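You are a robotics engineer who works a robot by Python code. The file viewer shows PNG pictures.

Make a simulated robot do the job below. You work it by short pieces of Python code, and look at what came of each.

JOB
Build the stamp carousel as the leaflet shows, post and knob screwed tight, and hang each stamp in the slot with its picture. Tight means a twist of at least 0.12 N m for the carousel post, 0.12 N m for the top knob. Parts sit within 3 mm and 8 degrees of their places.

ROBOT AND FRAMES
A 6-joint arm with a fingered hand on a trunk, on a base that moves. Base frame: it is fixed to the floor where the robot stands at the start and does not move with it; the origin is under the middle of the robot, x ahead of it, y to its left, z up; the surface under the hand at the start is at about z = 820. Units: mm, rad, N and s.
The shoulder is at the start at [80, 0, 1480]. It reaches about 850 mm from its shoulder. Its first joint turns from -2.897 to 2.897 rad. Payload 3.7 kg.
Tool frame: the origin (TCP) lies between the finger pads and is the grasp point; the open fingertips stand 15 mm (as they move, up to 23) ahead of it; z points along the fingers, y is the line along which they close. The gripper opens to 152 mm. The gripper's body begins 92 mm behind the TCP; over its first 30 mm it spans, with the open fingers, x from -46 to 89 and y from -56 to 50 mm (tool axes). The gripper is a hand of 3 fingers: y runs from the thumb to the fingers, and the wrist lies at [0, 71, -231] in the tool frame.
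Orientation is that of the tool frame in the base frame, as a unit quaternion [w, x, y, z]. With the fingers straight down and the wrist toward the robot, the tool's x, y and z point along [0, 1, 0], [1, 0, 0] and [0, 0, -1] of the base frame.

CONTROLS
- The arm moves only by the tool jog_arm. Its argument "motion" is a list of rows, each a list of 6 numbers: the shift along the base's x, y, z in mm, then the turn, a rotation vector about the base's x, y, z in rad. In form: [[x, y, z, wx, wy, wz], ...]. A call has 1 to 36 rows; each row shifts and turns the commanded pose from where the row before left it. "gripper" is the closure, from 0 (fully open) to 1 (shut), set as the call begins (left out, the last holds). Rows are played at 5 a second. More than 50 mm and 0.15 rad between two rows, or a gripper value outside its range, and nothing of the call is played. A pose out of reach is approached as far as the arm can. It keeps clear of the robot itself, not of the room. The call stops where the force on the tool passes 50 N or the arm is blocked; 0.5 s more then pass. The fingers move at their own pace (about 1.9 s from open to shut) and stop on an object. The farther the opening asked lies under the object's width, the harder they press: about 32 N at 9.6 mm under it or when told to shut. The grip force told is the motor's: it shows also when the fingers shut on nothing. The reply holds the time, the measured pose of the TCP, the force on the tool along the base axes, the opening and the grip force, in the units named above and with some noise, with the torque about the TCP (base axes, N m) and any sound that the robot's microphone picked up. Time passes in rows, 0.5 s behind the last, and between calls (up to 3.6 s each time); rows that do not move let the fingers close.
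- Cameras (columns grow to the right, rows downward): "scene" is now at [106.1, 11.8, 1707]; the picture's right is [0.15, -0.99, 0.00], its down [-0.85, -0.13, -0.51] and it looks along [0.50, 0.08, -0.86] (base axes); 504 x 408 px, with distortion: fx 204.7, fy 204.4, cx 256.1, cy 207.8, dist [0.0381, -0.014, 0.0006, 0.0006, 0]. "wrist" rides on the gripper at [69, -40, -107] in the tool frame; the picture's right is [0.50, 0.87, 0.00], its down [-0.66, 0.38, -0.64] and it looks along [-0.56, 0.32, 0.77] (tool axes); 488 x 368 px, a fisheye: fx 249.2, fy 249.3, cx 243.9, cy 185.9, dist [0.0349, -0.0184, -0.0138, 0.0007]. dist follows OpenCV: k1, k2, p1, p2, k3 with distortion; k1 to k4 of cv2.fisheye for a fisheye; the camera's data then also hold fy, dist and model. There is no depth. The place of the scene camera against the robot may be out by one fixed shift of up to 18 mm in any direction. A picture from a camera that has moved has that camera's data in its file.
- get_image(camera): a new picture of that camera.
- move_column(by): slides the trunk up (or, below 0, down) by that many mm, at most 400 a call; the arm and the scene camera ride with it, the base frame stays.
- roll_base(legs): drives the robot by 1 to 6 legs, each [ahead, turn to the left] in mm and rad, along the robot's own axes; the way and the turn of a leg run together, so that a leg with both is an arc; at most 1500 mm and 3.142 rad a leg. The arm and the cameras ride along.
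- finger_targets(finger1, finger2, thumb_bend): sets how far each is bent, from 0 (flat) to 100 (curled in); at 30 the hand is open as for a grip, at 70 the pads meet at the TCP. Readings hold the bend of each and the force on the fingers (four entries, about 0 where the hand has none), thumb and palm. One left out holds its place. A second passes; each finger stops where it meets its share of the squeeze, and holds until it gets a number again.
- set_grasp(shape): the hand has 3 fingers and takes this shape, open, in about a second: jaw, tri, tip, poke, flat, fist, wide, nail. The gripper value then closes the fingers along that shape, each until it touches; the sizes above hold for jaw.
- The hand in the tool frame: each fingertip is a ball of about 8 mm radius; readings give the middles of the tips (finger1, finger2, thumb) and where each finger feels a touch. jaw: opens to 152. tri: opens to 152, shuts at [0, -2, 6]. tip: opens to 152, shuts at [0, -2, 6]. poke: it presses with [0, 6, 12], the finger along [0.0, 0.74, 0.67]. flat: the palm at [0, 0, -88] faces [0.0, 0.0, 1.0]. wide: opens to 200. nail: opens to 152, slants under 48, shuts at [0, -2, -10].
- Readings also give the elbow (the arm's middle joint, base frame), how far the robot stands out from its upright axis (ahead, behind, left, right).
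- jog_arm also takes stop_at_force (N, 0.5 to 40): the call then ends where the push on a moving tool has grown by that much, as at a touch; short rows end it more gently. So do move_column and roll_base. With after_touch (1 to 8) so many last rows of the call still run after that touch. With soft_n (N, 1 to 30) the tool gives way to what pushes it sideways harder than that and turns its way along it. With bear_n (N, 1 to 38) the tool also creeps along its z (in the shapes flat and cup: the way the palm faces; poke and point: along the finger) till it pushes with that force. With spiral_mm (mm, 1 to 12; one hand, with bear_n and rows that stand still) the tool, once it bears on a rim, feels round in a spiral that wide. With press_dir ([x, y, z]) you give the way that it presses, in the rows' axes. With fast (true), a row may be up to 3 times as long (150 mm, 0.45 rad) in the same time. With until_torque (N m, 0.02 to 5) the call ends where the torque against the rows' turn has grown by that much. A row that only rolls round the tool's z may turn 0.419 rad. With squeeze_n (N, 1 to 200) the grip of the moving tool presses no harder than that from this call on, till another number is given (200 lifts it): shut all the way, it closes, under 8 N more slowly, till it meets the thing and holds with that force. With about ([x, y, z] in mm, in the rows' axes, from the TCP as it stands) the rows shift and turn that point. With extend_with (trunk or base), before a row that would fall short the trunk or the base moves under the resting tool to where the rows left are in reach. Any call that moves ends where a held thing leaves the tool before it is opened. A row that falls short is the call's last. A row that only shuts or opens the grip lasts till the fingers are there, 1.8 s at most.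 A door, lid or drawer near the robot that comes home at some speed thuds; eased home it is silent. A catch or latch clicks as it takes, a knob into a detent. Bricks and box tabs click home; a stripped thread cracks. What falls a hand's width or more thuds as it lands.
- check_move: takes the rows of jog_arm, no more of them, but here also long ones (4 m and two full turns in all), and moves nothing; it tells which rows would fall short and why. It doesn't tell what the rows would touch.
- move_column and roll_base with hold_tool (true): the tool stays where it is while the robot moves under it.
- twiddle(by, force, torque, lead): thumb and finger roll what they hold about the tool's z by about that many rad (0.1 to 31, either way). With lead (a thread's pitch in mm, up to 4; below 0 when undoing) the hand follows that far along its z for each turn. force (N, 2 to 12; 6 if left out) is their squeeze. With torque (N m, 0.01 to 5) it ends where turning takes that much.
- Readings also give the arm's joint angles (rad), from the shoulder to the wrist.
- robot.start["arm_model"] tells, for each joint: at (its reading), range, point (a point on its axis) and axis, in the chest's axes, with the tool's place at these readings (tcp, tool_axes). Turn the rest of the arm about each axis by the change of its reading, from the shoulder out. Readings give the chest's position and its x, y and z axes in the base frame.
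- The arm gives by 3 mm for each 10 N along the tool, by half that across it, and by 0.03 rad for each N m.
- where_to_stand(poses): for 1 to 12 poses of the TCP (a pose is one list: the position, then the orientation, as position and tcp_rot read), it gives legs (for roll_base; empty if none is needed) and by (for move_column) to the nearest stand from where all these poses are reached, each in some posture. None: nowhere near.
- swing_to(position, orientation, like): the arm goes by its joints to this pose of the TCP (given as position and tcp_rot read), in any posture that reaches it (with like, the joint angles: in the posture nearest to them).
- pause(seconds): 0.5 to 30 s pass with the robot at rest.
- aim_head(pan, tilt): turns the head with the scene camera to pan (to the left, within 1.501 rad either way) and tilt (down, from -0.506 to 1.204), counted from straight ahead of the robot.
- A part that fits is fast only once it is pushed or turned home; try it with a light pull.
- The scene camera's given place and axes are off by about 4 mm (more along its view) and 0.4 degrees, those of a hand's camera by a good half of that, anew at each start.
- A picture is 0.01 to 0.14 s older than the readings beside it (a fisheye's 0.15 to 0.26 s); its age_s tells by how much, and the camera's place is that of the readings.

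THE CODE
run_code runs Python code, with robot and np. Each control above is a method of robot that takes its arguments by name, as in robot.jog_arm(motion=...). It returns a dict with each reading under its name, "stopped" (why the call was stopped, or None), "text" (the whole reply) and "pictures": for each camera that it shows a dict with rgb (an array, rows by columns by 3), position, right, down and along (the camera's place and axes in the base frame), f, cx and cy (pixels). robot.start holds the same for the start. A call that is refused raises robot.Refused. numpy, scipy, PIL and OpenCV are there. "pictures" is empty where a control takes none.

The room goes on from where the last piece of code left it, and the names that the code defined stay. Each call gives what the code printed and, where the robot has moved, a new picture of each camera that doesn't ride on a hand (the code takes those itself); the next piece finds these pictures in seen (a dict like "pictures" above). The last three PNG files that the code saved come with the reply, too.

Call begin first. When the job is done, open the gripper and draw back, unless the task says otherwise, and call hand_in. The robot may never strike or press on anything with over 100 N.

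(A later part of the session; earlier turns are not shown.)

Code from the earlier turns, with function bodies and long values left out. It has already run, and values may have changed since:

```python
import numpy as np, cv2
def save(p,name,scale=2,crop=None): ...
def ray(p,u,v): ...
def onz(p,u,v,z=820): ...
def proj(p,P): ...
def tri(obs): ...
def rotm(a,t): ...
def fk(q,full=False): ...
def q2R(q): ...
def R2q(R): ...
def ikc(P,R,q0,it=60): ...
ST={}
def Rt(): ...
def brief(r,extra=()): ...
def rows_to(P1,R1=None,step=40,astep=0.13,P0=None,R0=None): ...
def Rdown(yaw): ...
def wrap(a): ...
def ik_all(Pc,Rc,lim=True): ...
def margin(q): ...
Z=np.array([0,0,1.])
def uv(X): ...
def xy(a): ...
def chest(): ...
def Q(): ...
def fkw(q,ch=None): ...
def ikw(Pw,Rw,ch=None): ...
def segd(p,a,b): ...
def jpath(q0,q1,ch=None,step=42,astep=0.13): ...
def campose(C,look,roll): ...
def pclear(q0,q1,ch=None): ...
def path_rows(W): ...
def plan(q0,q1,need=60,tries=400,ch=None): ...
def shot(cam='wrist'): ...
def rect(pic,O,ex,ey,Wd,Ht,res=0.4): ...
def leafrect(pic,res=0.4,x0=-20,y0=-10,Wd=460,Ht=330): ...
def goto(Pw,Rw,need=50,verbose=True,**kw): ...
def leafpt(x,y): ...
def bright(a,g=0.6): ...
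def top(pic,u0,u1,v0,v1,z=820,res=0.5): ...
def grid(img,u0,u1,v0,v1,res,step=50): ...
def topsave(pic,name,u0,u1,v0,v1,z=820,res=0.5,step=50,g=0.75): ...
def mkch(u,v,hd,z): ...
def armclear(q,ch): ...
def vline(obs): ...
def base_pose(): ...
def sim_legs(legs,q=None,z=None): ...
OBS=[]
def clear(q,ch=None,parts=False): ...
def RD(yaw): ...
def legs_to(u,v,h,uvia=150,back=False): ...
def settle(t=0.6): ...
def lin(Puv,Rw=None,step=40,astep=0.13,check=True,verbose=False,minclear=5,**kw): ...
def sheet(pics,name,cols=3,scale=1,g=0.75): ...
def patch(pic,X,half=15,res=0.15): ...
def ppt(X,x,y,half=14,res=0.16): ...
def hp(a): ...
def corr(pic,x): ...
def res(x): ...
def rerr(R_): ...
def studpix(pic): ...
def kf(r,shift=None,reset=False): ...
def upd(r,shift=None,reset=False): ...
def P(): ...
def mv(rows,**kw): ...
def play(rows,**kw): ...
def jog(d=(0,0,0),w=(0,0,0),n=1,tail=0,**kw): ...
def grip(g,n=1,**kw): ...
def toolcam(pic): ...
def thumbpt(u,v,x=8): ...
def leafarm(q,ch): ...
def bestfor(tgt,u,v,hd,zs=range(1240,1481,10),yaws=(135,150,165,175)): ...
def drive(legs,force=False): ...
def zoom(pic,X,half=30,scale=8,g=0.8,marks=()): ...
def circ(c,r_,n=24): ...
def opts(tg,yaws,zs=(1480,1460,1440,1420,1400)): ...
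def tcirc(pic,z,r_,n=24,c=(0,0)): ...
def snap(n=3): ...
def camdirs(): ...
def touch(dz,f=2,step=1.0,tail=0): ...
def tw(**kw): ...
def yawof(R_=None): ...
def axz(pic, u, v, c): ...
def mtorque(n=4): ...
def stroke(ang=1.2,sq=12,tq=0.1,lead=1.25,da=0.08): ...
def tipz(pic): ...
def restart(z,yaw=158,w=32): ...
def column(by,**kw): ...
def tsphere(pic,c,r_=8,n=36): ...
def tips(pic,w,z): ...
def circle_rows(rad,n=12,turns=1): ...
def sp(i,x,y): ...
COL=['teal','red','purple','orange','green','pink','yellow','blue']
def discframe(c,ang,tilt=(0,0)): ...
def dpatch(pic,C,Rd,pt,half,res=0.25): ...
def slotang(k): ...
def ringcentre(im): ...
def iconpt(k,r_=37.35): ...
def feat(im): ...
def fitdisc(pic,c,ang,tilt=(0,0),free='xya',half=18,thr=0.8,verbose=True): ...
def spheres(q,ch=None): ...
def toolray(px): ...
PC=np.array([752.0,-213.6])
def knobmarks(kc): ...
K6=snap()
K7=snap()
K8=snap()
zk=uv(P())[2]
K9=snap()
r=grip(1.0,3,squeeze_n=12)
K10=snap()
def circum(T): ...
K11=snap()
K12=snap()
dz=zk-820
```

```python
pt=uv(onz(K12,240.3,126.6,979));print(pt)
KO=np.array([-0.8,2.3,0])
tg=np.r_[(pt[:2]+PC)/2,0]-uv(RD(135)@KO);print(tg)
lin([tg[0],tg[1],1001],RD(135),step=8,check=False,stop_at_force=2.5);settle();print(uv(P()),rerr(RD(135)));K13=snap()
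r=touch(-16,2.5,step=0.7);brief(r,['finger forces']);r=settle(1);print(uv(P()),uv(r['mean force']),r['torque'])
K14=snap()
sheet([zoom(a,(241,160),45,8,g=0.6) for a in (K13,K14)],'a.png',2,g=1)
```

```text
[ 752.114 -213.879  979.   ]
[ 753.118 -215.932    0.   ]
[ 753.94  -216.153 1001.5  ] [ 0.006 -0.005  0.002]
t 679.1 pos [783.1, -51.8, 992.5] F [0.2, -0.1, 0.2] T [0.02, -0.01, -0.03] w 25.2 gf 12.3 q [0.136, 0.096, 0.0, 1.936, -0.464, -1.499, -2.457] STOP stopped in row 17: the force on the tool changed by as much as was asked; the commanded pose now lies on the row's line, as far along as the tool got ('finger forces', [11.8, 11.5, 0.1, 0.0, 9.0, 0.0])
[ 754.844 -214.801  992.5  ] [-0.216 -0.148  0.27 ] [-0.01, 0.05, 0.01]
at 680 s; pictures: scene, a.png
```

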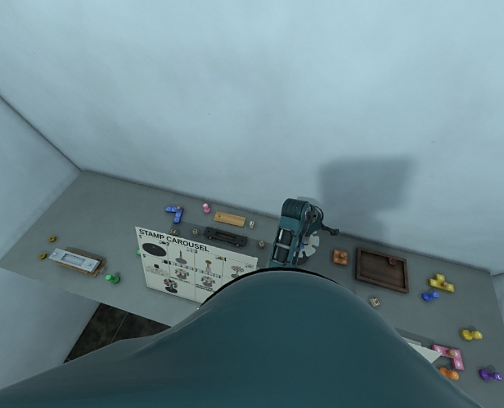

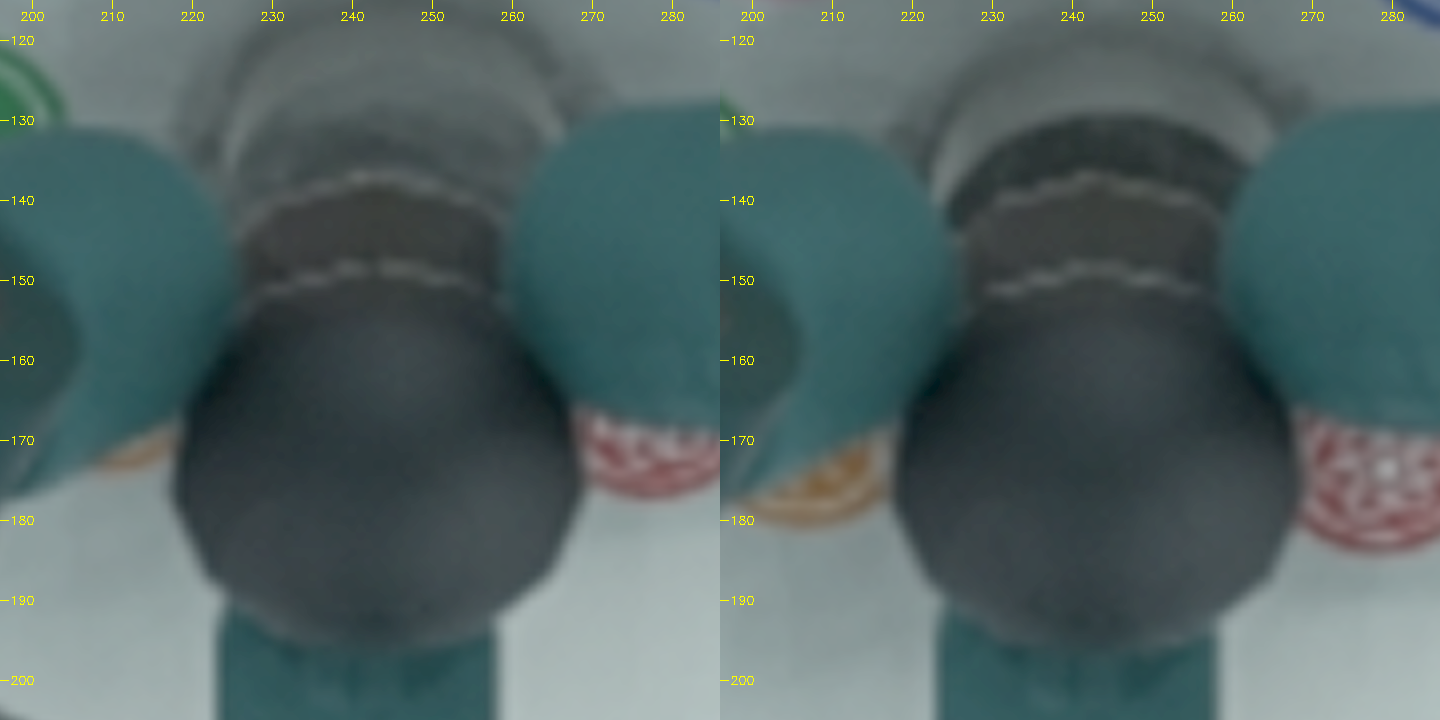

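```python
for pic in (K12,K13,K14):
    x=fitdisc(pic,[*PC,957],np.radians(162),free='xyza');print('  disc in tool',pic['R'].T@(xy(x[:3])-pic['P']), 'tip in tool',pic['R'].T@(xy(x[:3]+[0,0,22])-pic['P']))
```

```text
disc [ 752.25 -213.83  955.27] ang 162.3 tilt [0. 0.] icons [0, 4, 5, 6, 7] rms 0.13
  disc in tool [ 0.335 -0.831 74.591] tip in tool [ 0.413 -0.92  52.592]
disc [ 752.  -213.6  957. ] ang 162.0 tilt [0. 0.] icons [5, 6, 7] rms 0.00
  disc in tool [-0.125  3.397 44.688] tip in tool [-0.285  3.413 22.688]
disc [ 752.4  -214.02  957.28] ang 162.0 tilt [0. 0.] icons [5, 6, 7] rms 0.13
  disc in tool [ 0.442  2.631 35.415] tip in tool [ 0.287  2.638 13.416]
at 680 s; pictures: none, as the robot has not moved
```

```python
jog(uv(Rt()@np.array([1.0,0.3,0]))+[0,0,0.5])
r=touch(-8,3,step=0.6);r=settle(1);print(uv(P()),uv(r['mean force']))
r=mv([np.zeros(6)]*8,bear_n=3);print(uv(P()),uv(r['mean force']))
K15=snap();x=fitdisc(K15,[*PC,957],np.radians(162),free='xyza');print('tip in tool',K15['R'].T@(xy(x[:3]+[0,0,22])-K15['P']))
sheet([zoom(a,(241,160),45,8,g=0.6) for a in (K14,K15)],'a.png',2,g=1)
```

```text
[ 751.903 -214.682  987.8  ] [-0.359  0.711  0.21 ]
[ 752.057 -214.92   987.5  ] [-0.679  1.649  2.61 ]
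disc [ 752.21 -212.97  956.19] ang 161.9 tilt [0. 0.] icons [5, 6, 7] rms 0.00
tip in tool [-1.132  2.271  9.377]
at 686 s; pictures: scene, a.png
```

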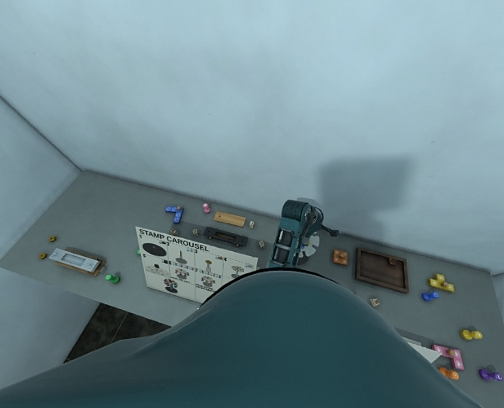

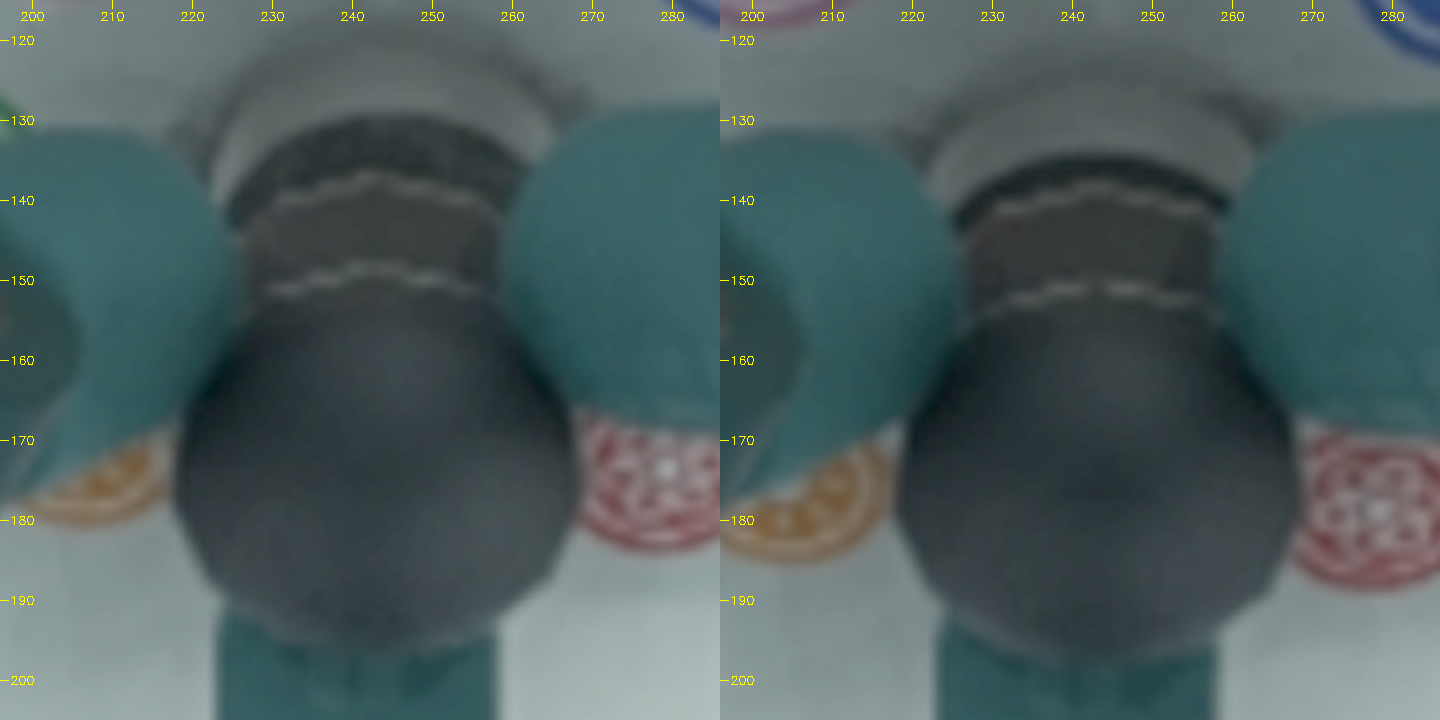

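```python
jog([-0.3,0.6,0.3])
def kturn(ang,tq=0.08,da=0.08,lead=1.25):
    y0=yawof();n=int(round(ang/da));rel=-(Rt()@KO);rows=[]
    for i in range(n):
        r2=rotm(Z,-da)@rel;rows.append(np.r_[(r2-rel)[:2],-lead*da/6.283,0,0,-da]);rel=r2
    r=mv(rows,until_torque=tq)
    T,F=mtorque(2)
    print('turned %.0f'%(y0-yawof()),'w',r['grip_width'],'T',T,'F',F,'at',uv(P()),'c',circum(r['fingertips'])[0].round(1),r['stopped'] or '')
    return r,T,F
print(mtorque(2))
r,T,F=kturn(0.8)
grip(1-38/152,2);K16=snap()
sheet([zoom(a,(241,160),45,8,g=0.6) for a in (K15,K16)],'a.png',2,g=1)
```

```text
(array([-0.039,  0.008, -0.01 ]), array([0.064, 0.298, 2.685]))
turned 46 w 25.0 T [-0.02   0.025  0.03 ] F [0.236 0.553 0.73 ] at [ 750.858 -215.043  988.214] c [-0.7  1.2]
at 693 s; pictures: scene, a.png
```

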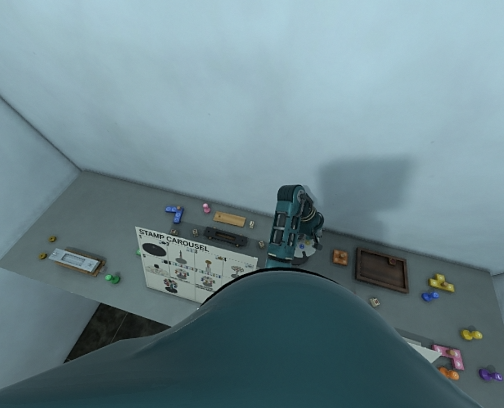

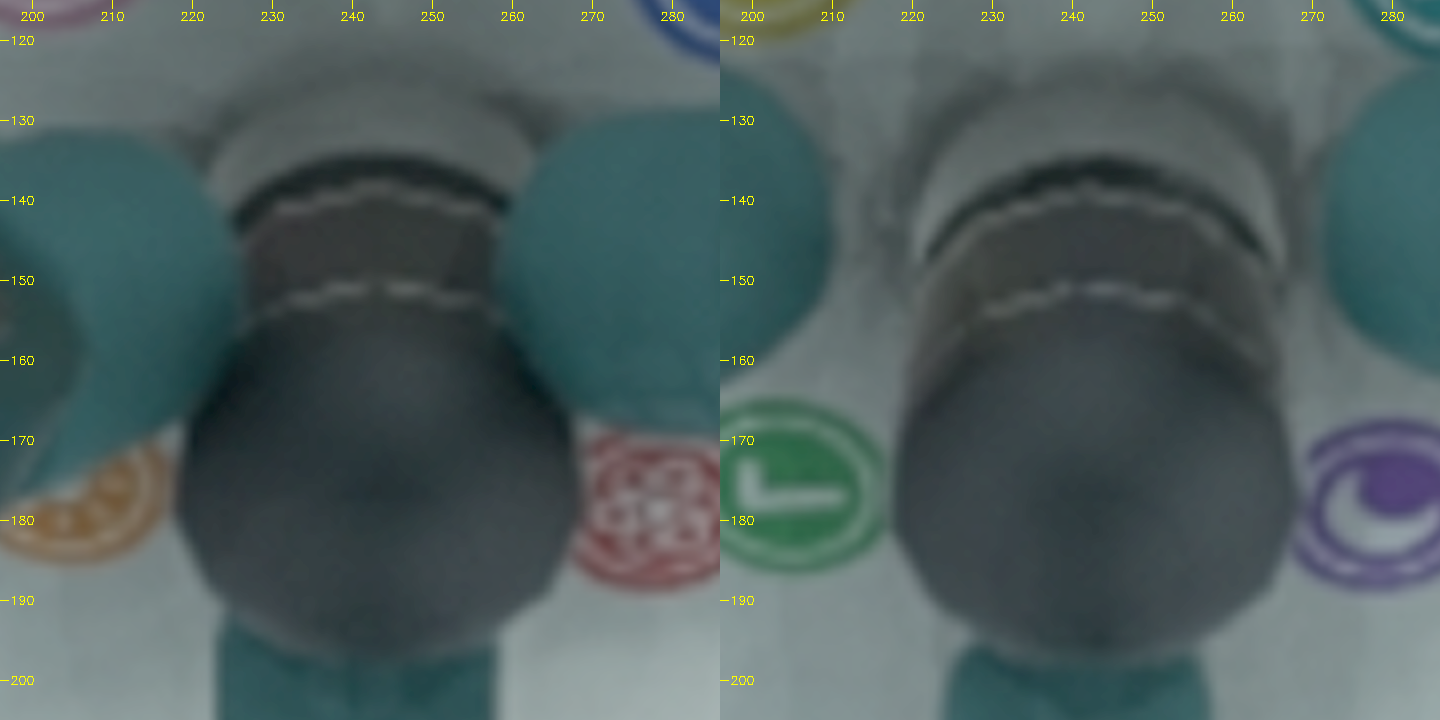

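```python
KO=np.array([-0.6,1.7,0]);PC=np.array([752.0,-213.7])
KS=[];zz=987.5
def kregrip(z,yaw=155,sq=10):
    grip(1-38/152)
    tg=np.r_[PC,z]-uv(RD(yaw)@KO)
    lin(tg,RD(yaw),astep=0.12,check=False);settle(0.5);s_=snap(1)
    grip(1.0,2,squeeze_n=sq);return s_
for k in range(9):
    KS.append(kregrip(zz));zz-=0.24
    r,T,F=kturn(1.2)
    if r['stopped'] or np.hypot(*F[:2])>3.5: break
sheet([zoom(a,(241,150),25,8,g=0.6) for a in KS],'a.png',3,g=1)
```

```text
turned 68 w 23.4 T [0.006 0.004 0.045] F [-0.325 -0.084  0.09 ] at [ 751.086 -215.084  986.618] c [-0.6  2.3] 
turned 68 w 22.4 T [0.012 0.033 0.015] F [-1.152 -0.055  0.07 ] at [ 751.367 -215.627  986.72 ] c [-1.2  1.7] 
turned 69 w 22.4 T [ 0.008 -0.012  0.035] F [ 0.385 -2.476  0.14 ] at [ 751.97  -215.283  986.716] c [0.8 2.6] 
turned 69 w 20.7 T [-0.012 -0.008  0.03 ] F [-1.335 -3.39   0.095] at [ 752.131 -215.912  987.122] c [0.1 3.3]
at 733 s; pictures: scene, a.png
```

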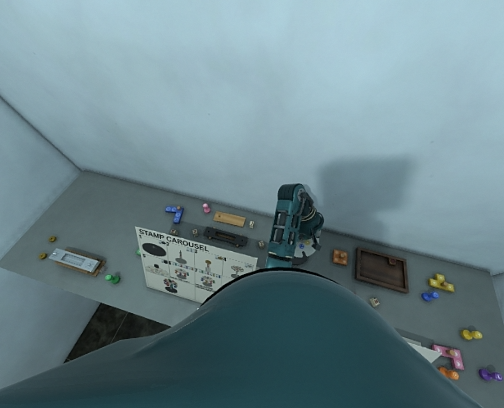

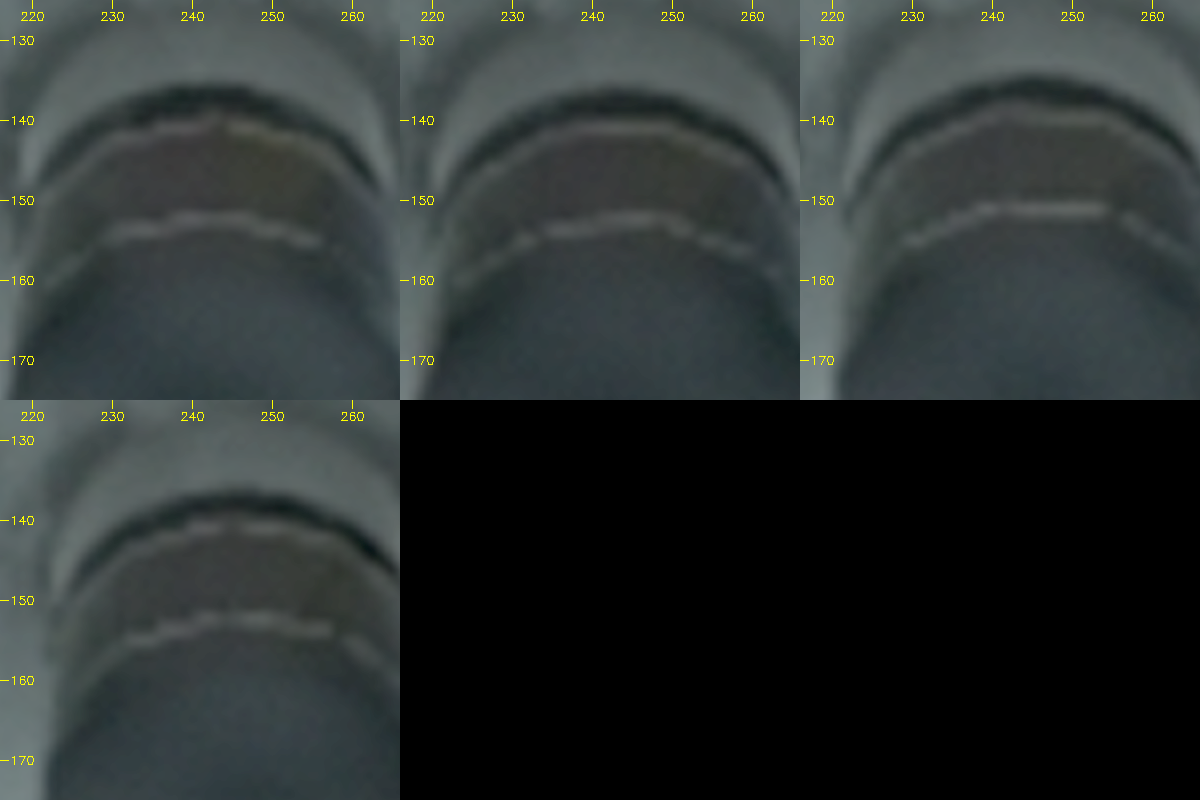

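```python
for a in KS: x=fitdisc(a,[*PC,956.7],np.radians(162),free='xya');print('   tcp',uv(a['P']))
ang=x[3]
def kcycle(z,yaw=155,sq=10,tq=0.08,a=1.2):
    global PC,ang,KO
    grip(1-38/152)
    KO=np.array([-0.5,1.8,0])
    lin(np.r_[PC,z]-uv(RD(yaw)@KO),RD(yaw),astep=0.12,check=False);settle(0.5)
    for it in range(2):
        s_=snap(2);x=fitdisc(s_,[*PC,956.7],ang,free='xya',verbose=False);ang=x[3];PC=x[:2].copy()
        d=np.r_[PC,0]-uv(s_['P'])-uv(RD(yaw)@KO);d[2]=0
        if np.linalg.norm(d)<0.9 or it: break
        jog(d);settle(0.5)
    grip(1.0,2,squeeze_n=sq);r=settle(0.6);s2=snap(2);x=fitdisc(s2,[*PC,956.7],ang,free='xya',verbose=False)
    KO=s2['R'].T@(xy(x[:3])-s2['P']);KO[2]=0
    print('PC',PC.round(1),'ang %.1f'%np.degrees(ang),'KO',KO.round(1),'F',uv(r['mean force']).round(1),end=' | ')
    return (s_,)+kturn(a,tq)
KS=[]
for k in range(6):
    s_,r,T,F=kcycle(zz);zz-=0.24;KS.append(s_)
    if r['stopped'] or np.hypot(*F[:2])>3.5: break
sheet([zoom(a,(241,150),25,8,g=0.6) for a in KS],'a.png',3,g=1)
```

```text
disc [ 752.53 -212.67  956.7 ] ang 161.9 tilt [0. 0.] icons [5, 6] rms 0.14
   tcp [ 753.374 -214.994  987.337]
disc [ 751.75 -212.77  956.7 ] ang 162.3 tilt [0. 0.] icons [5, 6] rms 0.00
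   tcp [ 753.57  -215.196  987.077]
disc [ 750.81 -213.3   956.7 ] ang 162.5 tilt [0. 0.] icons [5, 6] rms 0.00
   tcp [ 753.849 -214.79   986.939]
disc [ 750.72 -212.7   956.7 ] ang 162.3 tilt [0. 0.] icons [5, 6] rms 0.00
   tcp [ 754.023 -215.298  987.218]
PC [ 751.6 -213.2] ang 162.5 KO [-0.7  1.8  0. ] F [ 0.  -0.2 -0.1] | turned 68 w 22.7 T [-0.03  -0.019 -0.005] F [ 2.038 -0.202  0.36 ] at [ 751.298 -214.795  985.707] c [-0.5  0.4] 
PC [ 751.2 -213.6] ang 161.9 KO [-0.2  1.7  0. ] F [-1.  -0.1 -0. ] | turned 68 w 21.1 T [ 0.007 -0.017  0.005] F [0.699 0.039 0.175] at [ 751.654 -214.747  987.08 ] c [0.8 2.5] 
PC [ 751.8 -212.8] ang 162.1 KO [-0.3  1.8  0. ] F [-0.3  0.2  0.2] | turned 69 w 22.5 T [-0.027 -0.005  0.025] F [ 0.252 -2.57   0.22 ] at [ 751.553 -214.528  985.894] c [0.3 1.9] 
PC [ 751.9 -213. ] ang 162.4 KO [-0.4  1.2  0. ] F [-0.1  0.5 -0.1] | turned 68 w 22.8 T [-0.037 -0.028  0.005] F [0.96  0.208 0.09 ] at [ 751.627 -214.165  985.543] c [0.1 1.2] 
PC [ 751.4 -212.9] ang 162.4 KO [-1.  2.  0.] F [ 0.5 -0.3  0. ] | turned 69 w 22.4 T [-0.021 -0.001  0.03 ] F [ 2.474 -1.533 -0.385] at [ 751.021 -214.94   985.954] c [-0.3  1.2] 
PC [ 751.9 -212.9] ang 161.8 KO [-1.5  1.   0. ] F [-0.6 -0.4  0. ] | turned 69 w 22.8 T [-0.021  0.02   0.01 ] F [-0.305 -2.236 -0.18 ] at [ 750.649 -213.427  985.61 ] c [0.3 0.2]
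at 798 s; pictures: scene, a.png
```

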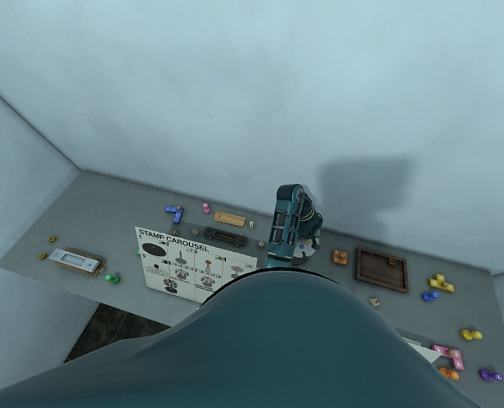

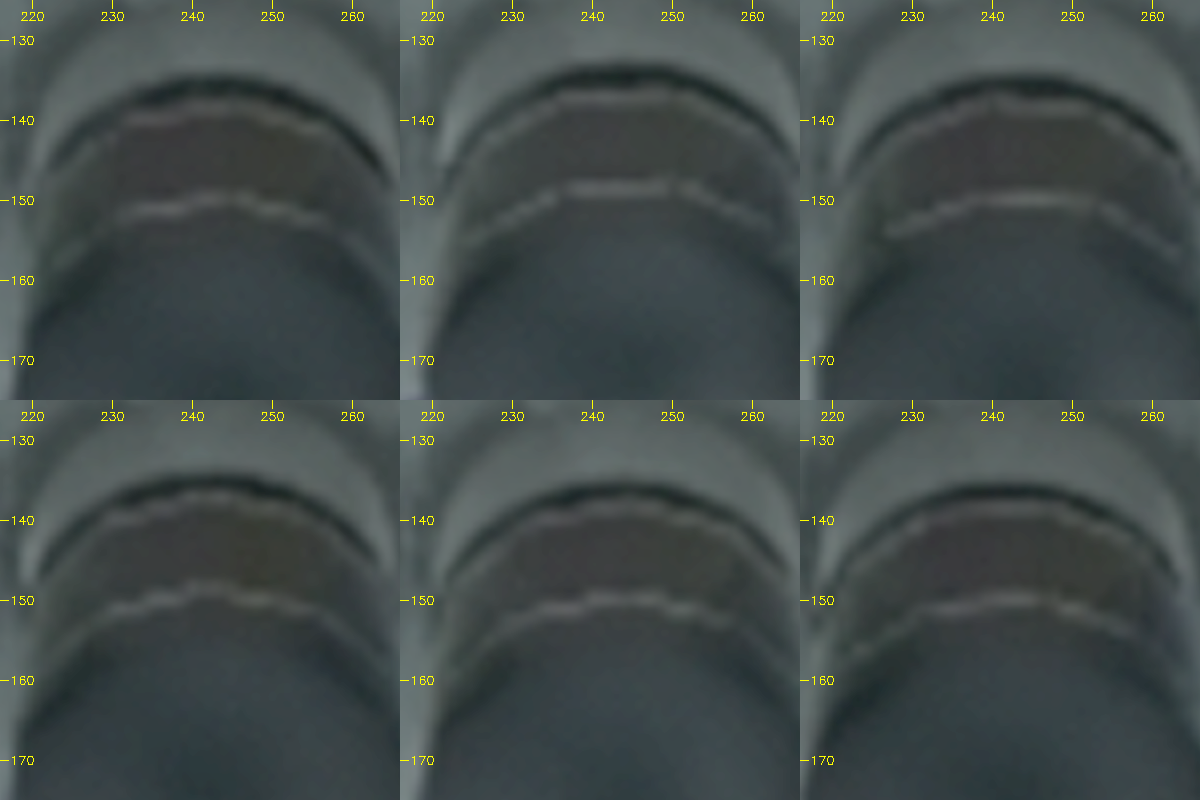

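```python
KS=[]
for k in range(9):
    s_,r,T,F=kcycle(zz);zz-=0.22;KS.append(s_)
    if r['stopped'] or np.hypot(*F[:2])>3.8 or T[2]>0.07: break
sheet([zoom(a,(241,150),25,8,g=0.6) for a in KS],'a.png',3,g=1)
```

```text
PC [ 751.6 -213.2] ang 162.3 KO [-0.9  1.4  0. ] F [-0.4 -1.1 -0.2] | turned 69 w 23.0 T [-0.047  0.02   0.04 ] F [ 0.32  -2.896 -0.01 ] at [ 751.463 -213.861  984.018] c [-0.3 -0.2] 
PC [ 751.9 -213.2] ang 162.2 KO [-1.2  1.7  0. ] F [-0.8 -0.4  0. ] | turned 69 w 22.5 T [ 0.008 -0.012  0.   ] F [ 0.779 -2.305  0.075] at [ 751.053 -214.454  984.269] c [-0.5  1.3] 
PC [ 751.5 -213.2] ang 162.5 KO [-1.3  1.6  0. ] F [-0.5 -1.  -0.1] | turned 68 w 24.2 T [-0.036  0.023  0.03 ] F [-0.1   -1.804 -0.18 ] at [ 750.646 -214.047  984.831] c [-0.8  0.7] 
PC [ 751.4 -213.3] ang 162.4 KO [-0.5  1.3  0. ] F [ 0.1 -0.1 -0.2] | turned 69 w 22.8 T [-0.002 -0.01   0.03 ] F [-0.565 -0.252 -0.36 ] at [ 751.827 -214.358  983.698] c [0.9 1. ] 
PC [ 752. -213.] ang 162.1 KO [-0.5  2.1  0. ] F [ 0.1  0.6 -0. ] | turned 68 w 23.2 T [ 0.001 -0.021  0.03 ] F [ 2.748 -1.469  0.13 ] at [ 751.538 -215.047  983.893] c [-0.   1.4] 
PC [ 751.9 -213.3] ang 162.1 KO [0.1 1.7 0. ] F [-0.4  0.1 -0.2] | turned 68 w 24.3 T [ 0.014 -0.029  0.005] F [-0.292  0.119  0.08 ] at [ 752.038 -215.139  983.951] c [1.3 0.7] 
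PC [ 752.5 -213.1] ang 162.3 KO [-1.1  1.4  0. ] F [ 0.2  0.4 -0.1] | turned 69 w 24.9 T [-0.014 -0.017  0.03 ] F [ 0.302 -0.213  0.015] at [ 751.175 -214.518  983.357] c [0.3 0.6] 
PC [ 751.7 -213.7] ang 162.1 KO [0.1 1.6 0. ] F [0.3 0.3 0.2] | turned 69 w 21.9 T [ 0.05  -0.031 -0.005] F [2.391 1.492 0.855] at [ 751.616 -215.183  984.671] c [0.5 1.7] 
PC [ 751.8 -213.4] ang 162.1 KO [-0.8  1.8  0. ] F [ 0.6 -0.2 -0.2] | turned 69 w 23.6 T [-0.042 -0.006  0.   ] F [ 2.974 -1.655 -0.01 ] at [ 751.075 -215.047  982.659] c [-0.8  0.9]
at 899 s; pictures: scene, a.png
```

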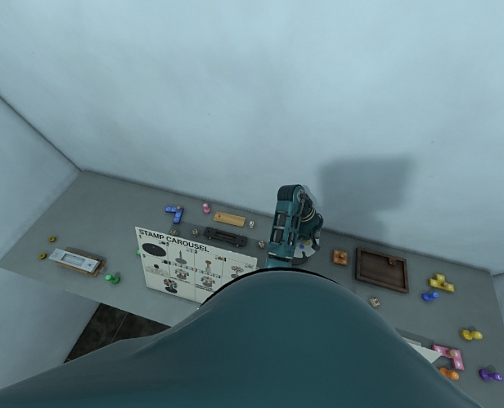

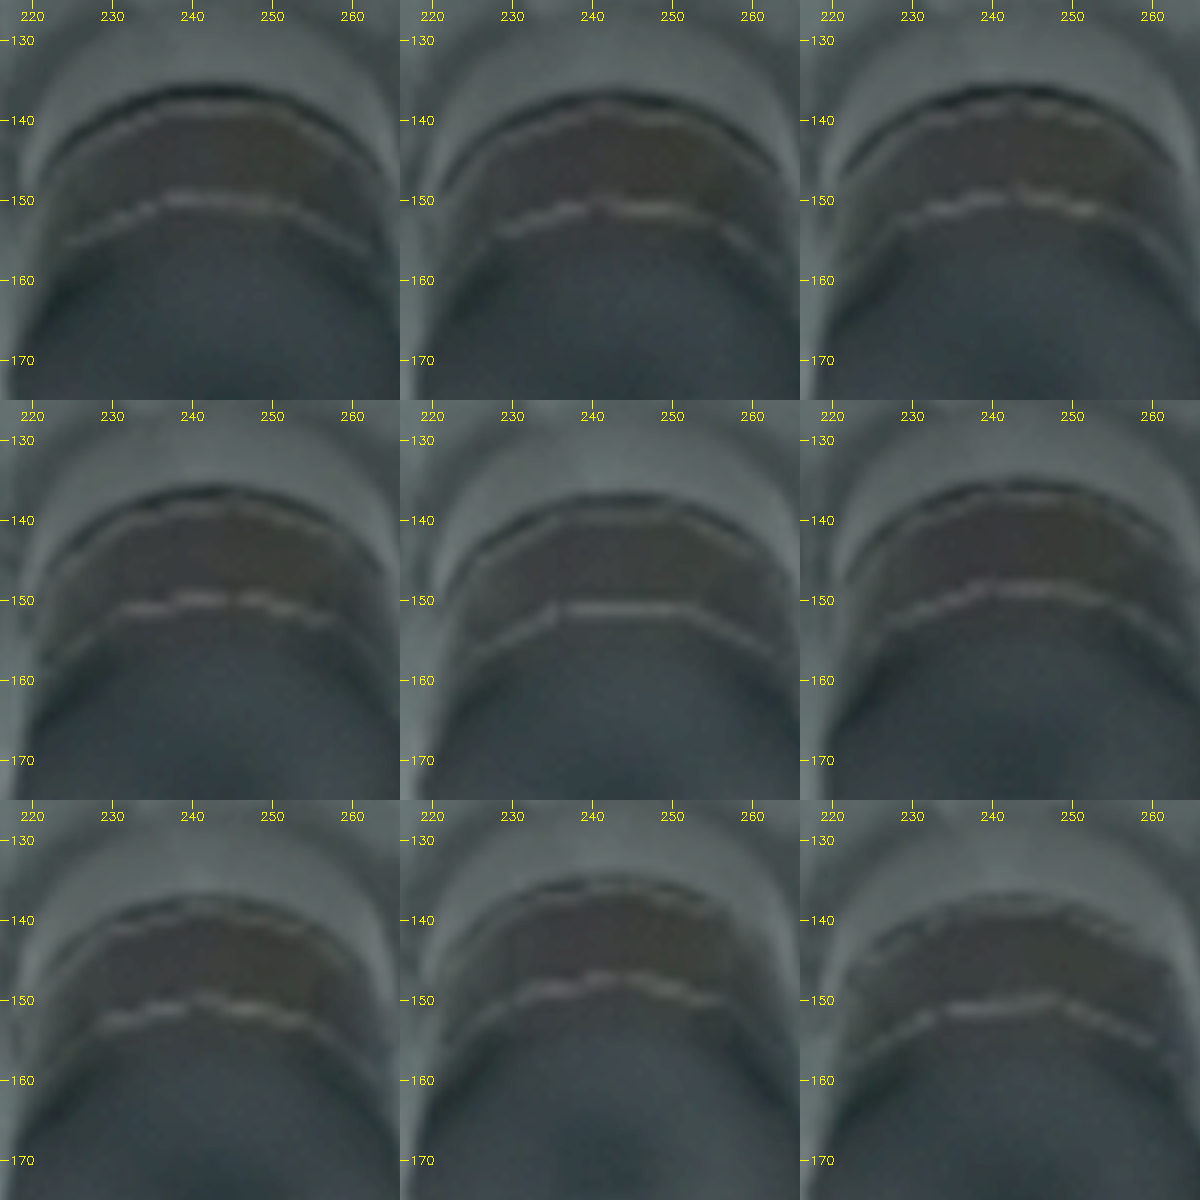

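```python
KS=[];zz=984
for k in range(6):
    s_,r,T,F=kcycle(zz);zz-=0.15;KS.append(s_)
    if r['stopped'] or np.hypot(*F[:2])>3.8 or T[2]>0.07: break
sheet([zoom(a,(241,150),25,8,g=0.6) for a in KS],'a.png',3,g=1)
```

```text
PC [ 752.2 -212.9] ang 162.2 KO [-1.4  1.2  0. ] F [-0.7  0.1 -0.1] | turned 69 w 22.9 T [-0.017  0.014  0.02 ] F [ 1.892 -1.863 -0.095] at [ 750.668 -213.685  983.612] c [0.  0.3] 
PC [ 752.1 -213.1] ang 162.0 KO [-1.1  1.8  0. ] F [-0.  -0.   0.1] | turned 40 w 23.1 T [-0.035  0.002  0.055] F [0.059 0.253 0.43 ] at [ 752.846 -213.146  982.7  ] c [0.4 1. ] stopped in row 10: the torque grew by the amount asked; the commanded pose is now the measured one
at 921 s; pictures: scene, a.png
```

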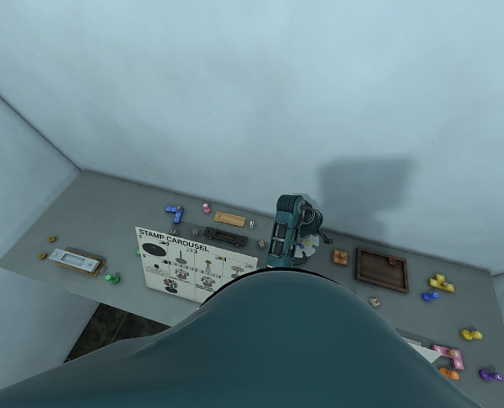

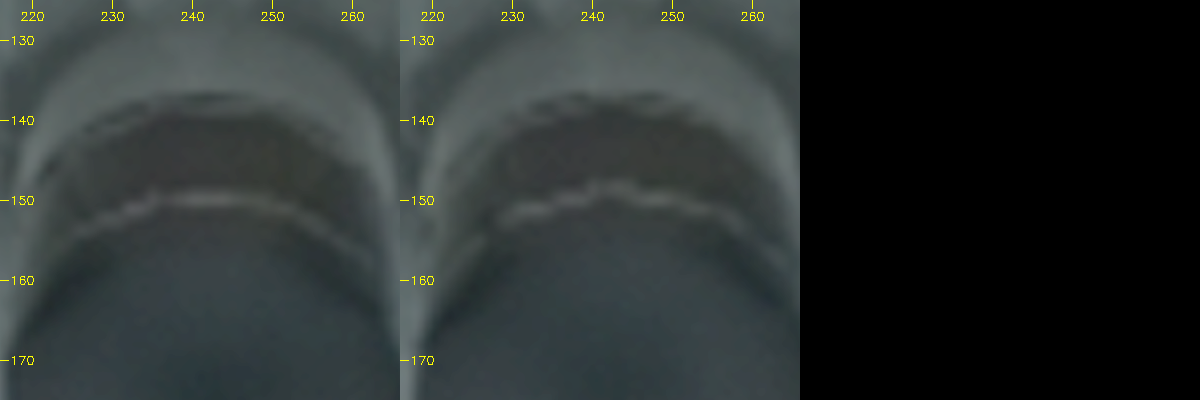

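```python
grip(1.0,2,squeeze_n=22);print(mtorque(4))
for k in range(15):
    rel=-(Rt()@KO);d=(rotm(Z,-0.03)@rel-rel)/2
    r=mv([[d[0],d[1],0,0,0,-0.015]]*2)
    T,F=mtorque(6);print(k,round(yawof(),1),'T',T,'F',F,r['stopped'] or '')
    if T[2]>0.2 or yawof()<82: break
a=snap();fitdisc(a,[*PC,956.7],ang,free='xya')
```

```text
(array([ 0.008,  0.014, -0.03 ]), array([ 0.48 ,  0.391, -0.21 ]))
0 114.1 T [ 0.005 -0.018  0.065] F [1.767 0.53  0.062] 
1 112.2 T [ 0.002 -0.009  0.12 ] F [ 0.687 -1.716  0.027] 
2 110.6 T [-0.001  0.005  0.135] F [ 0.13  -2.043  0.085] 
3 108.9 T [ 0.024 -0.007  0.147] F [ 1.834 -0.102  0.343] 
4 107.1 T [ 0.026 -0.004  0.16 ] F [2.587 0.644 0.458] 
5 105.7 T [0.03  0.004 0.173] F [1.442 0.852 0.002] 
6 104.0 T [0.031 0.024 0.188] F [-1.054  2.304 -0.172] 
7 102.4 T [-0.004  0.023  0.193] F [ 0.567  0.594 -2.103] 
8 100.5 T [0.024 0.019 0.213] F [-1.657  0.466 -0.342] 
disc [ 752.32 -213.38  956.7 ] ang 161.8 tilt [0. 0.] icons [0, 2, 6, 7] rms 0.21
at 960 s; pictures: scene
```

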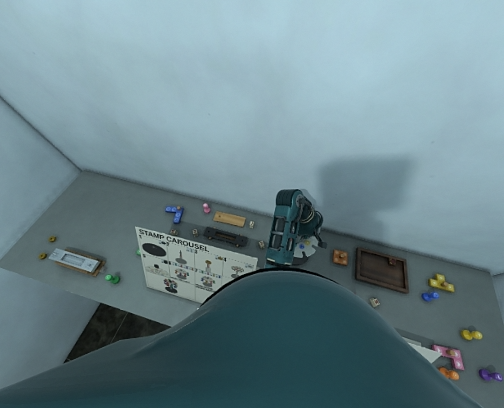

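```python
grip(1-42/152,2);print(mtorque(2))
lin([*PC,1030],RD(110),step=12,check=False,stop_at_force=3);settle();a=snap();XD=fitdisc(a,[*PC,956.7],ang,free='xya')
OBS[:]=[(*PC,14,996),(*PC,79,958)]
T=[]
for tg,yaw in (([680,-370,1030],120),([640,-390,900],125),([615,-345,880],125),([610,-290,935],125)):
    try: lin(tg,RD(yaw),minclear=10);settle();T.append(snap());print(Q(),clear(Q(),parts=True))
    except RuntimeError as e: print(e);break
sheet([a]+T,'a.png',3,1)
```

```text
(array([ 0.007,  0.009, -0.01 ]), array([ 0.234, -0.03 , -0.13 ]))
disc [ 752.3  -212.76  956.7 ] ang 161.9 tilt [0. 0.] icons [0, 2, 5, 6, 7] rms 0.12
[ 0.632  0.077  0.     2.114 -0.344 -1.567 -2.697] {'back': 176.4, 'side': 598.0, 'table': 194.9, 'leaf': 118.6, 'self': 50.9, 'o0': 110.6, 'o1': 82.2}
not clear at [ 640. -390.  900.] {'back': 215.0, 'side': 571.8, 'table': 64.9, 'leaf': 133.4, 'self': 8.5, 'o0': 120.3, 'o1': 55.3}
at 969 s; pictures: scene, a.png
```

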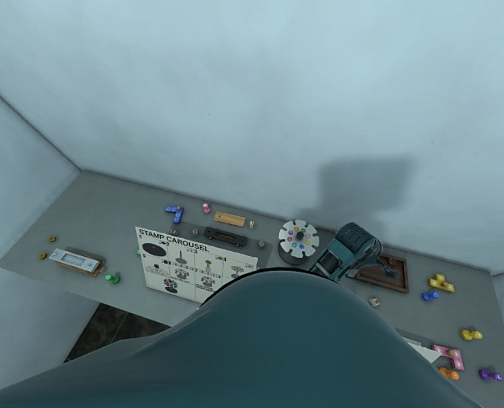

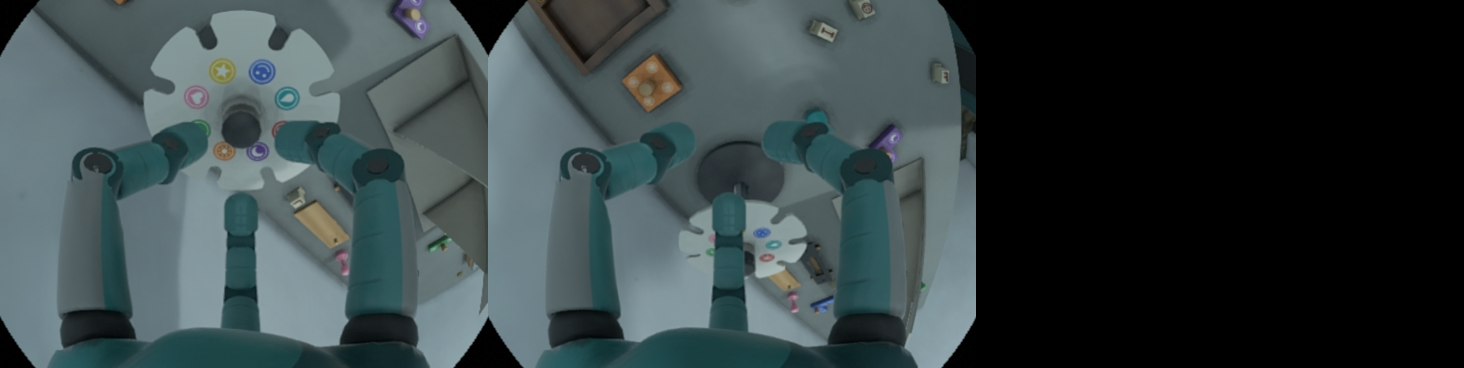

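```python
_cl=clear
def clear(q,ch=None,parts=False):
    c,Rc=ch or chest();d=_cl(q,(c,Rc),True);S=spheres(q,(c,Rc))[5:];Y=(S[:,:3]-c)@Rc
    d['self']=round(float((np.hypot(np.maximum(Y[:,0]+10,0),np.maximum(np.abs(Y[:,1])-140,0))-S[:,3]).min()),1)
    return d if parts else min(d.values())
OBS.append((505,-615,105,925))  # the card
lin([690,-380,1060],RD(120),minclear=10)
L=legs_to(250,-420,0.0,uvia=130);print(np.round(L,2),sim_legs(L))
drive(L[:-1]);u,v,h=base_pose();drive([(0,-h),(250-u,0)])
upd(robot.aim_head(pan=-0.3,tilt=0.95))
STAMP=dict(teal=(609.5,-257.3),red=(615,-460),purple=(503,-905),orange=(472,-770),yellow=(613,-870),blue=(707,-748),green=(425,458),pink=(825,227))
for k in COL[:4]+COL[6:]:
    u,v,h=base_pose();az=np.degrees(np.arctan2(STAMP[k][1]-v,STAMP[k][0]-u-80));print(k,round(az),end=' ')
    opts([*STAMP[k],877],(round(az+130),),zs=(1480,1430,1380))
for k in range(8):
    a_=XD[3]+slotang(k);opts(np.r_[PC+90*np.array([np.cos(a_),np.sin(a_)]),975].round(),(135,),zs=(1480,1430,1380))
```

```text
[[-179.87    0.  ]
 [   0.     -1.7 ]
 [ 220.62    0.  ]
 [   0.      1.57]
 [ 120.      0.  ]] (array([ 250., -420.,    0.]), {'back': 193, 'side': 138, 'table': 226, 'leaf': 134, 'self': 116, 'o0': 148, 'o1': 121, 'o2': 121}, 71)
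legs [[-179.87, 0.0], [0.0, -1.7], [220.62, 0.0], [0.0, 1.57]] -> [ 130. -420.    0.] {'back': 193, 'side': 138, 'table': 226, 'leaf': 134, 'self': 116, 'o0': 148, 'o1': 121, 'o2': 121} col 71
base [ 134.4  -418.78    0.02] tcp [ 494.233 -661.906 1060.6  ]
legs [[0.0, -0.02], [115.6, 0.0]] -> [ 250.   -418.78    0.  ] {'back': 251, 'side': 300, 'table': 225, 'leaf': 353, 'self': 115, 'o0': 386, 'o1': 341, 'o2': 120} col 141
base [ 249.32 -417.54    0.  ] tcp [ 602.516 -670.597 1060.6  ]
teal 30 [609.5, -257.3, 877] 160 1480: m0.74 q4 1.63 q7 -2.0 leaf 76 back 223 | 1430: m0.58 q4 1.83 q7 -2.1 leaf 76 back 223 | 1380: m0.43 q4 1.99 q7 -2.2 leaf 76 back 223
red -8 [615, -460, 877] 122 1480: m0.73 q4 1.73 q7 -2.0 leaf 249 back 240 | 1430: m0.57 q4 1.93 q7 -2.1 leaf 249 back 240 | 1380: m0.41 q4 2.09 q7 -2.2 leaf 249 back 240
purple -70 [503, -905, 877] 60 1480: m0.43 q4 0.46 q7 -1.8 leaf 485 back 320 | 1430: m0.87 q4 0.91 q7 -2.0 leaf 446 back 320 | 1380: m0.70 q4 1.14 q7 -2.1 leaf 425 back 320
orange -68 [472, -770, 877] 62 1480: m0.78 q4 1.43 q7 -2.0 leaf 376 back 353 | 1430: m0.62 q4 1.63 q7 -2.1 leaf 362 back 353 | 1380: m0.47 q4 1.80 q7 -2.2 leaf 355 back 353
yellow -58 [613, -870, 877] 72 1430: m0.71 q4 0.74 q7 -1.9 leaf 437 back 217 | 1380: m0.74 q4 1.02 q7 -2.1 leaf 413 back 217
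blue -41 [707, -748, 877] 89 1480: m0.66 q4 0.70 q7 -1.8 leaf 400 back 130 | 1430: m0.82 q4 1.03 q7 -2.0 leaf 378 back 130 | 1380: m0.66 q4 1.24 q7 -2.1 leaf 365 back 130
[ 667. -185.  975.] 135 1480: m0.23 q4 1.52 q7 -1.8 leaf 60 back 180 | 1430: m0.10 q4 1.66 q7 -1.9 leaf 60 back 180
[ 711. -133.  975.] 135 1480: m0.33 q4 1.15 q7 -1.7 leaf 58 back 136 | 1430: m0.20 q4 1.32 q7 -1.8 leaf 58 back 136 | 1380: m0.08 q4 1.44 q7 -1.9 leaf 58 back 136
[ 780. -128.  975.] 135 1480: m0.56 q4 0.68 q7 -1.6 leaf 119 back 67 | 1430: m0.39 q4 0.93 q7 -1.7 leaf 96 back 67 | 1380: m0.26 q4 1.09 q7 -1.8 leaf 77 back 67
[ 832. -172.  975.] 135 1480: m0.31 q4 0.34 q7 -1.5 leaf 165 back 15 | 1430: m0.53 q4 0.78 q7 -1.8 leaf 134 back 15 | 1380: m0.39 q4 0.96 q7 -1.9 leaf 117 back 15
[ 838. -241.  975.] 135 1480: m0.66 q4 0.83 q7 -1.8 leaf 172 back 9 | 1430: m0.50 q4 1.05 q7 -1.9 leaf 155 back 9 | 1380: m0.37 q4 1.19 q7 -2.0 leaf 143 back 9
[ 793. -293.  975.] 135 1480: m0.53 q4 1.29 q7 -2.0 leaf 176 back 54 | 1430: m0.39 q4 1.44 q7 -2.1 leaf 165 back 54 | 1380: m0.26 q4 1.56 q7 -2.2 leaf 156 back 54
[ 724. -299.  975.] 135 1480: m0.40 q4 1.61 q7 -2.0 leaf 160 back 123 | 1430: m0.26 q4 1.75 q7 -2.1 leaf 153 back 123 | 1380: m0.13 q4 1.86 q7 -2.2 leaf 147 back 123
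[ 672. -254.  975.] 135 1480: m0.28 q4 1.70 q7 -1.9 leaf 114 back 175 | 1430: m0.14 q4 1.84 q7 -2.0 leaf 114 back 175 | 1380: m0.01 q4 1.95 q7 -2.2 leaf 112 back 175
at 987 s; pictures: scene
```

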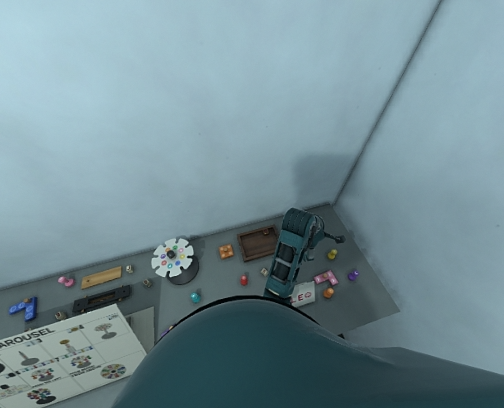

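```python
grip(1-70/152)
T=[]
for tg,yaw in (([610,-560,1000],125),([612,-500,930],130),([612,-460,915],130),([610,-380,900],150),([609,-330,880],150),([609,-290,925],150),([609,-257,915],160)):
    lin(tg,RD(yaw),minclear=10);settle();T.append(snap())
print(Q(),clear(Q(),parts=True))
sheet(T[1:],'a.png',3,1)
```

```text
Traceback (most recent call last):
  File "code103", line 5, in <module>
    lin(tg,RD(yaw),minclear=10);settle();T.append(snap())
    ~~~^^^^^^^^^^^^^^^^^^^^^^^^
  File "code23", line 17, in lin
    if min(c.values())<minclear: raise RuntimeError('not clear at %s %s'%(uv(pp),c))
                                 ^^^^^^^^^^^^^^^^^^^^^^^^^^^^^^^^^^^^^^^^^^^^^^^^^^^
RuntimeError: not clear at [ 609. -257.  915.] {'back': 214.7, 'side': 581.8, 'table': 80.0, 'leaf': 66.3, 'self': 56.8, 'o0': 74.0, 'o1': 9.2, 'o2': 194.9}
at 997 s; pictures: scene
```

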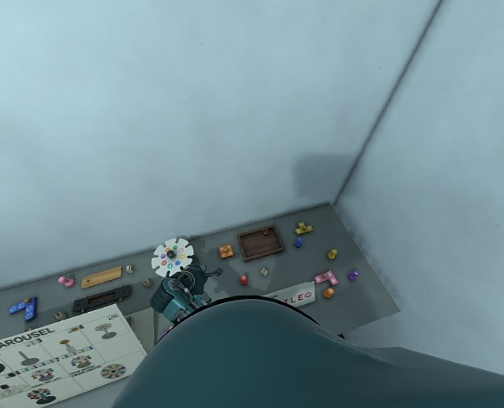

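```python
sheet(T,'a.png',3,1)
tc=np.array([609.5,-257.3])
sheet([zoom(T[i],xy([*tc,850]),40,6,g=0.8,marks=[circ([*tc,880],10),circ([*tc,820],13)]) for i in (2,3,4,5)],'b.png',2,g=1)
```

```text
at 997 s; pictures: a.png, b.png
```

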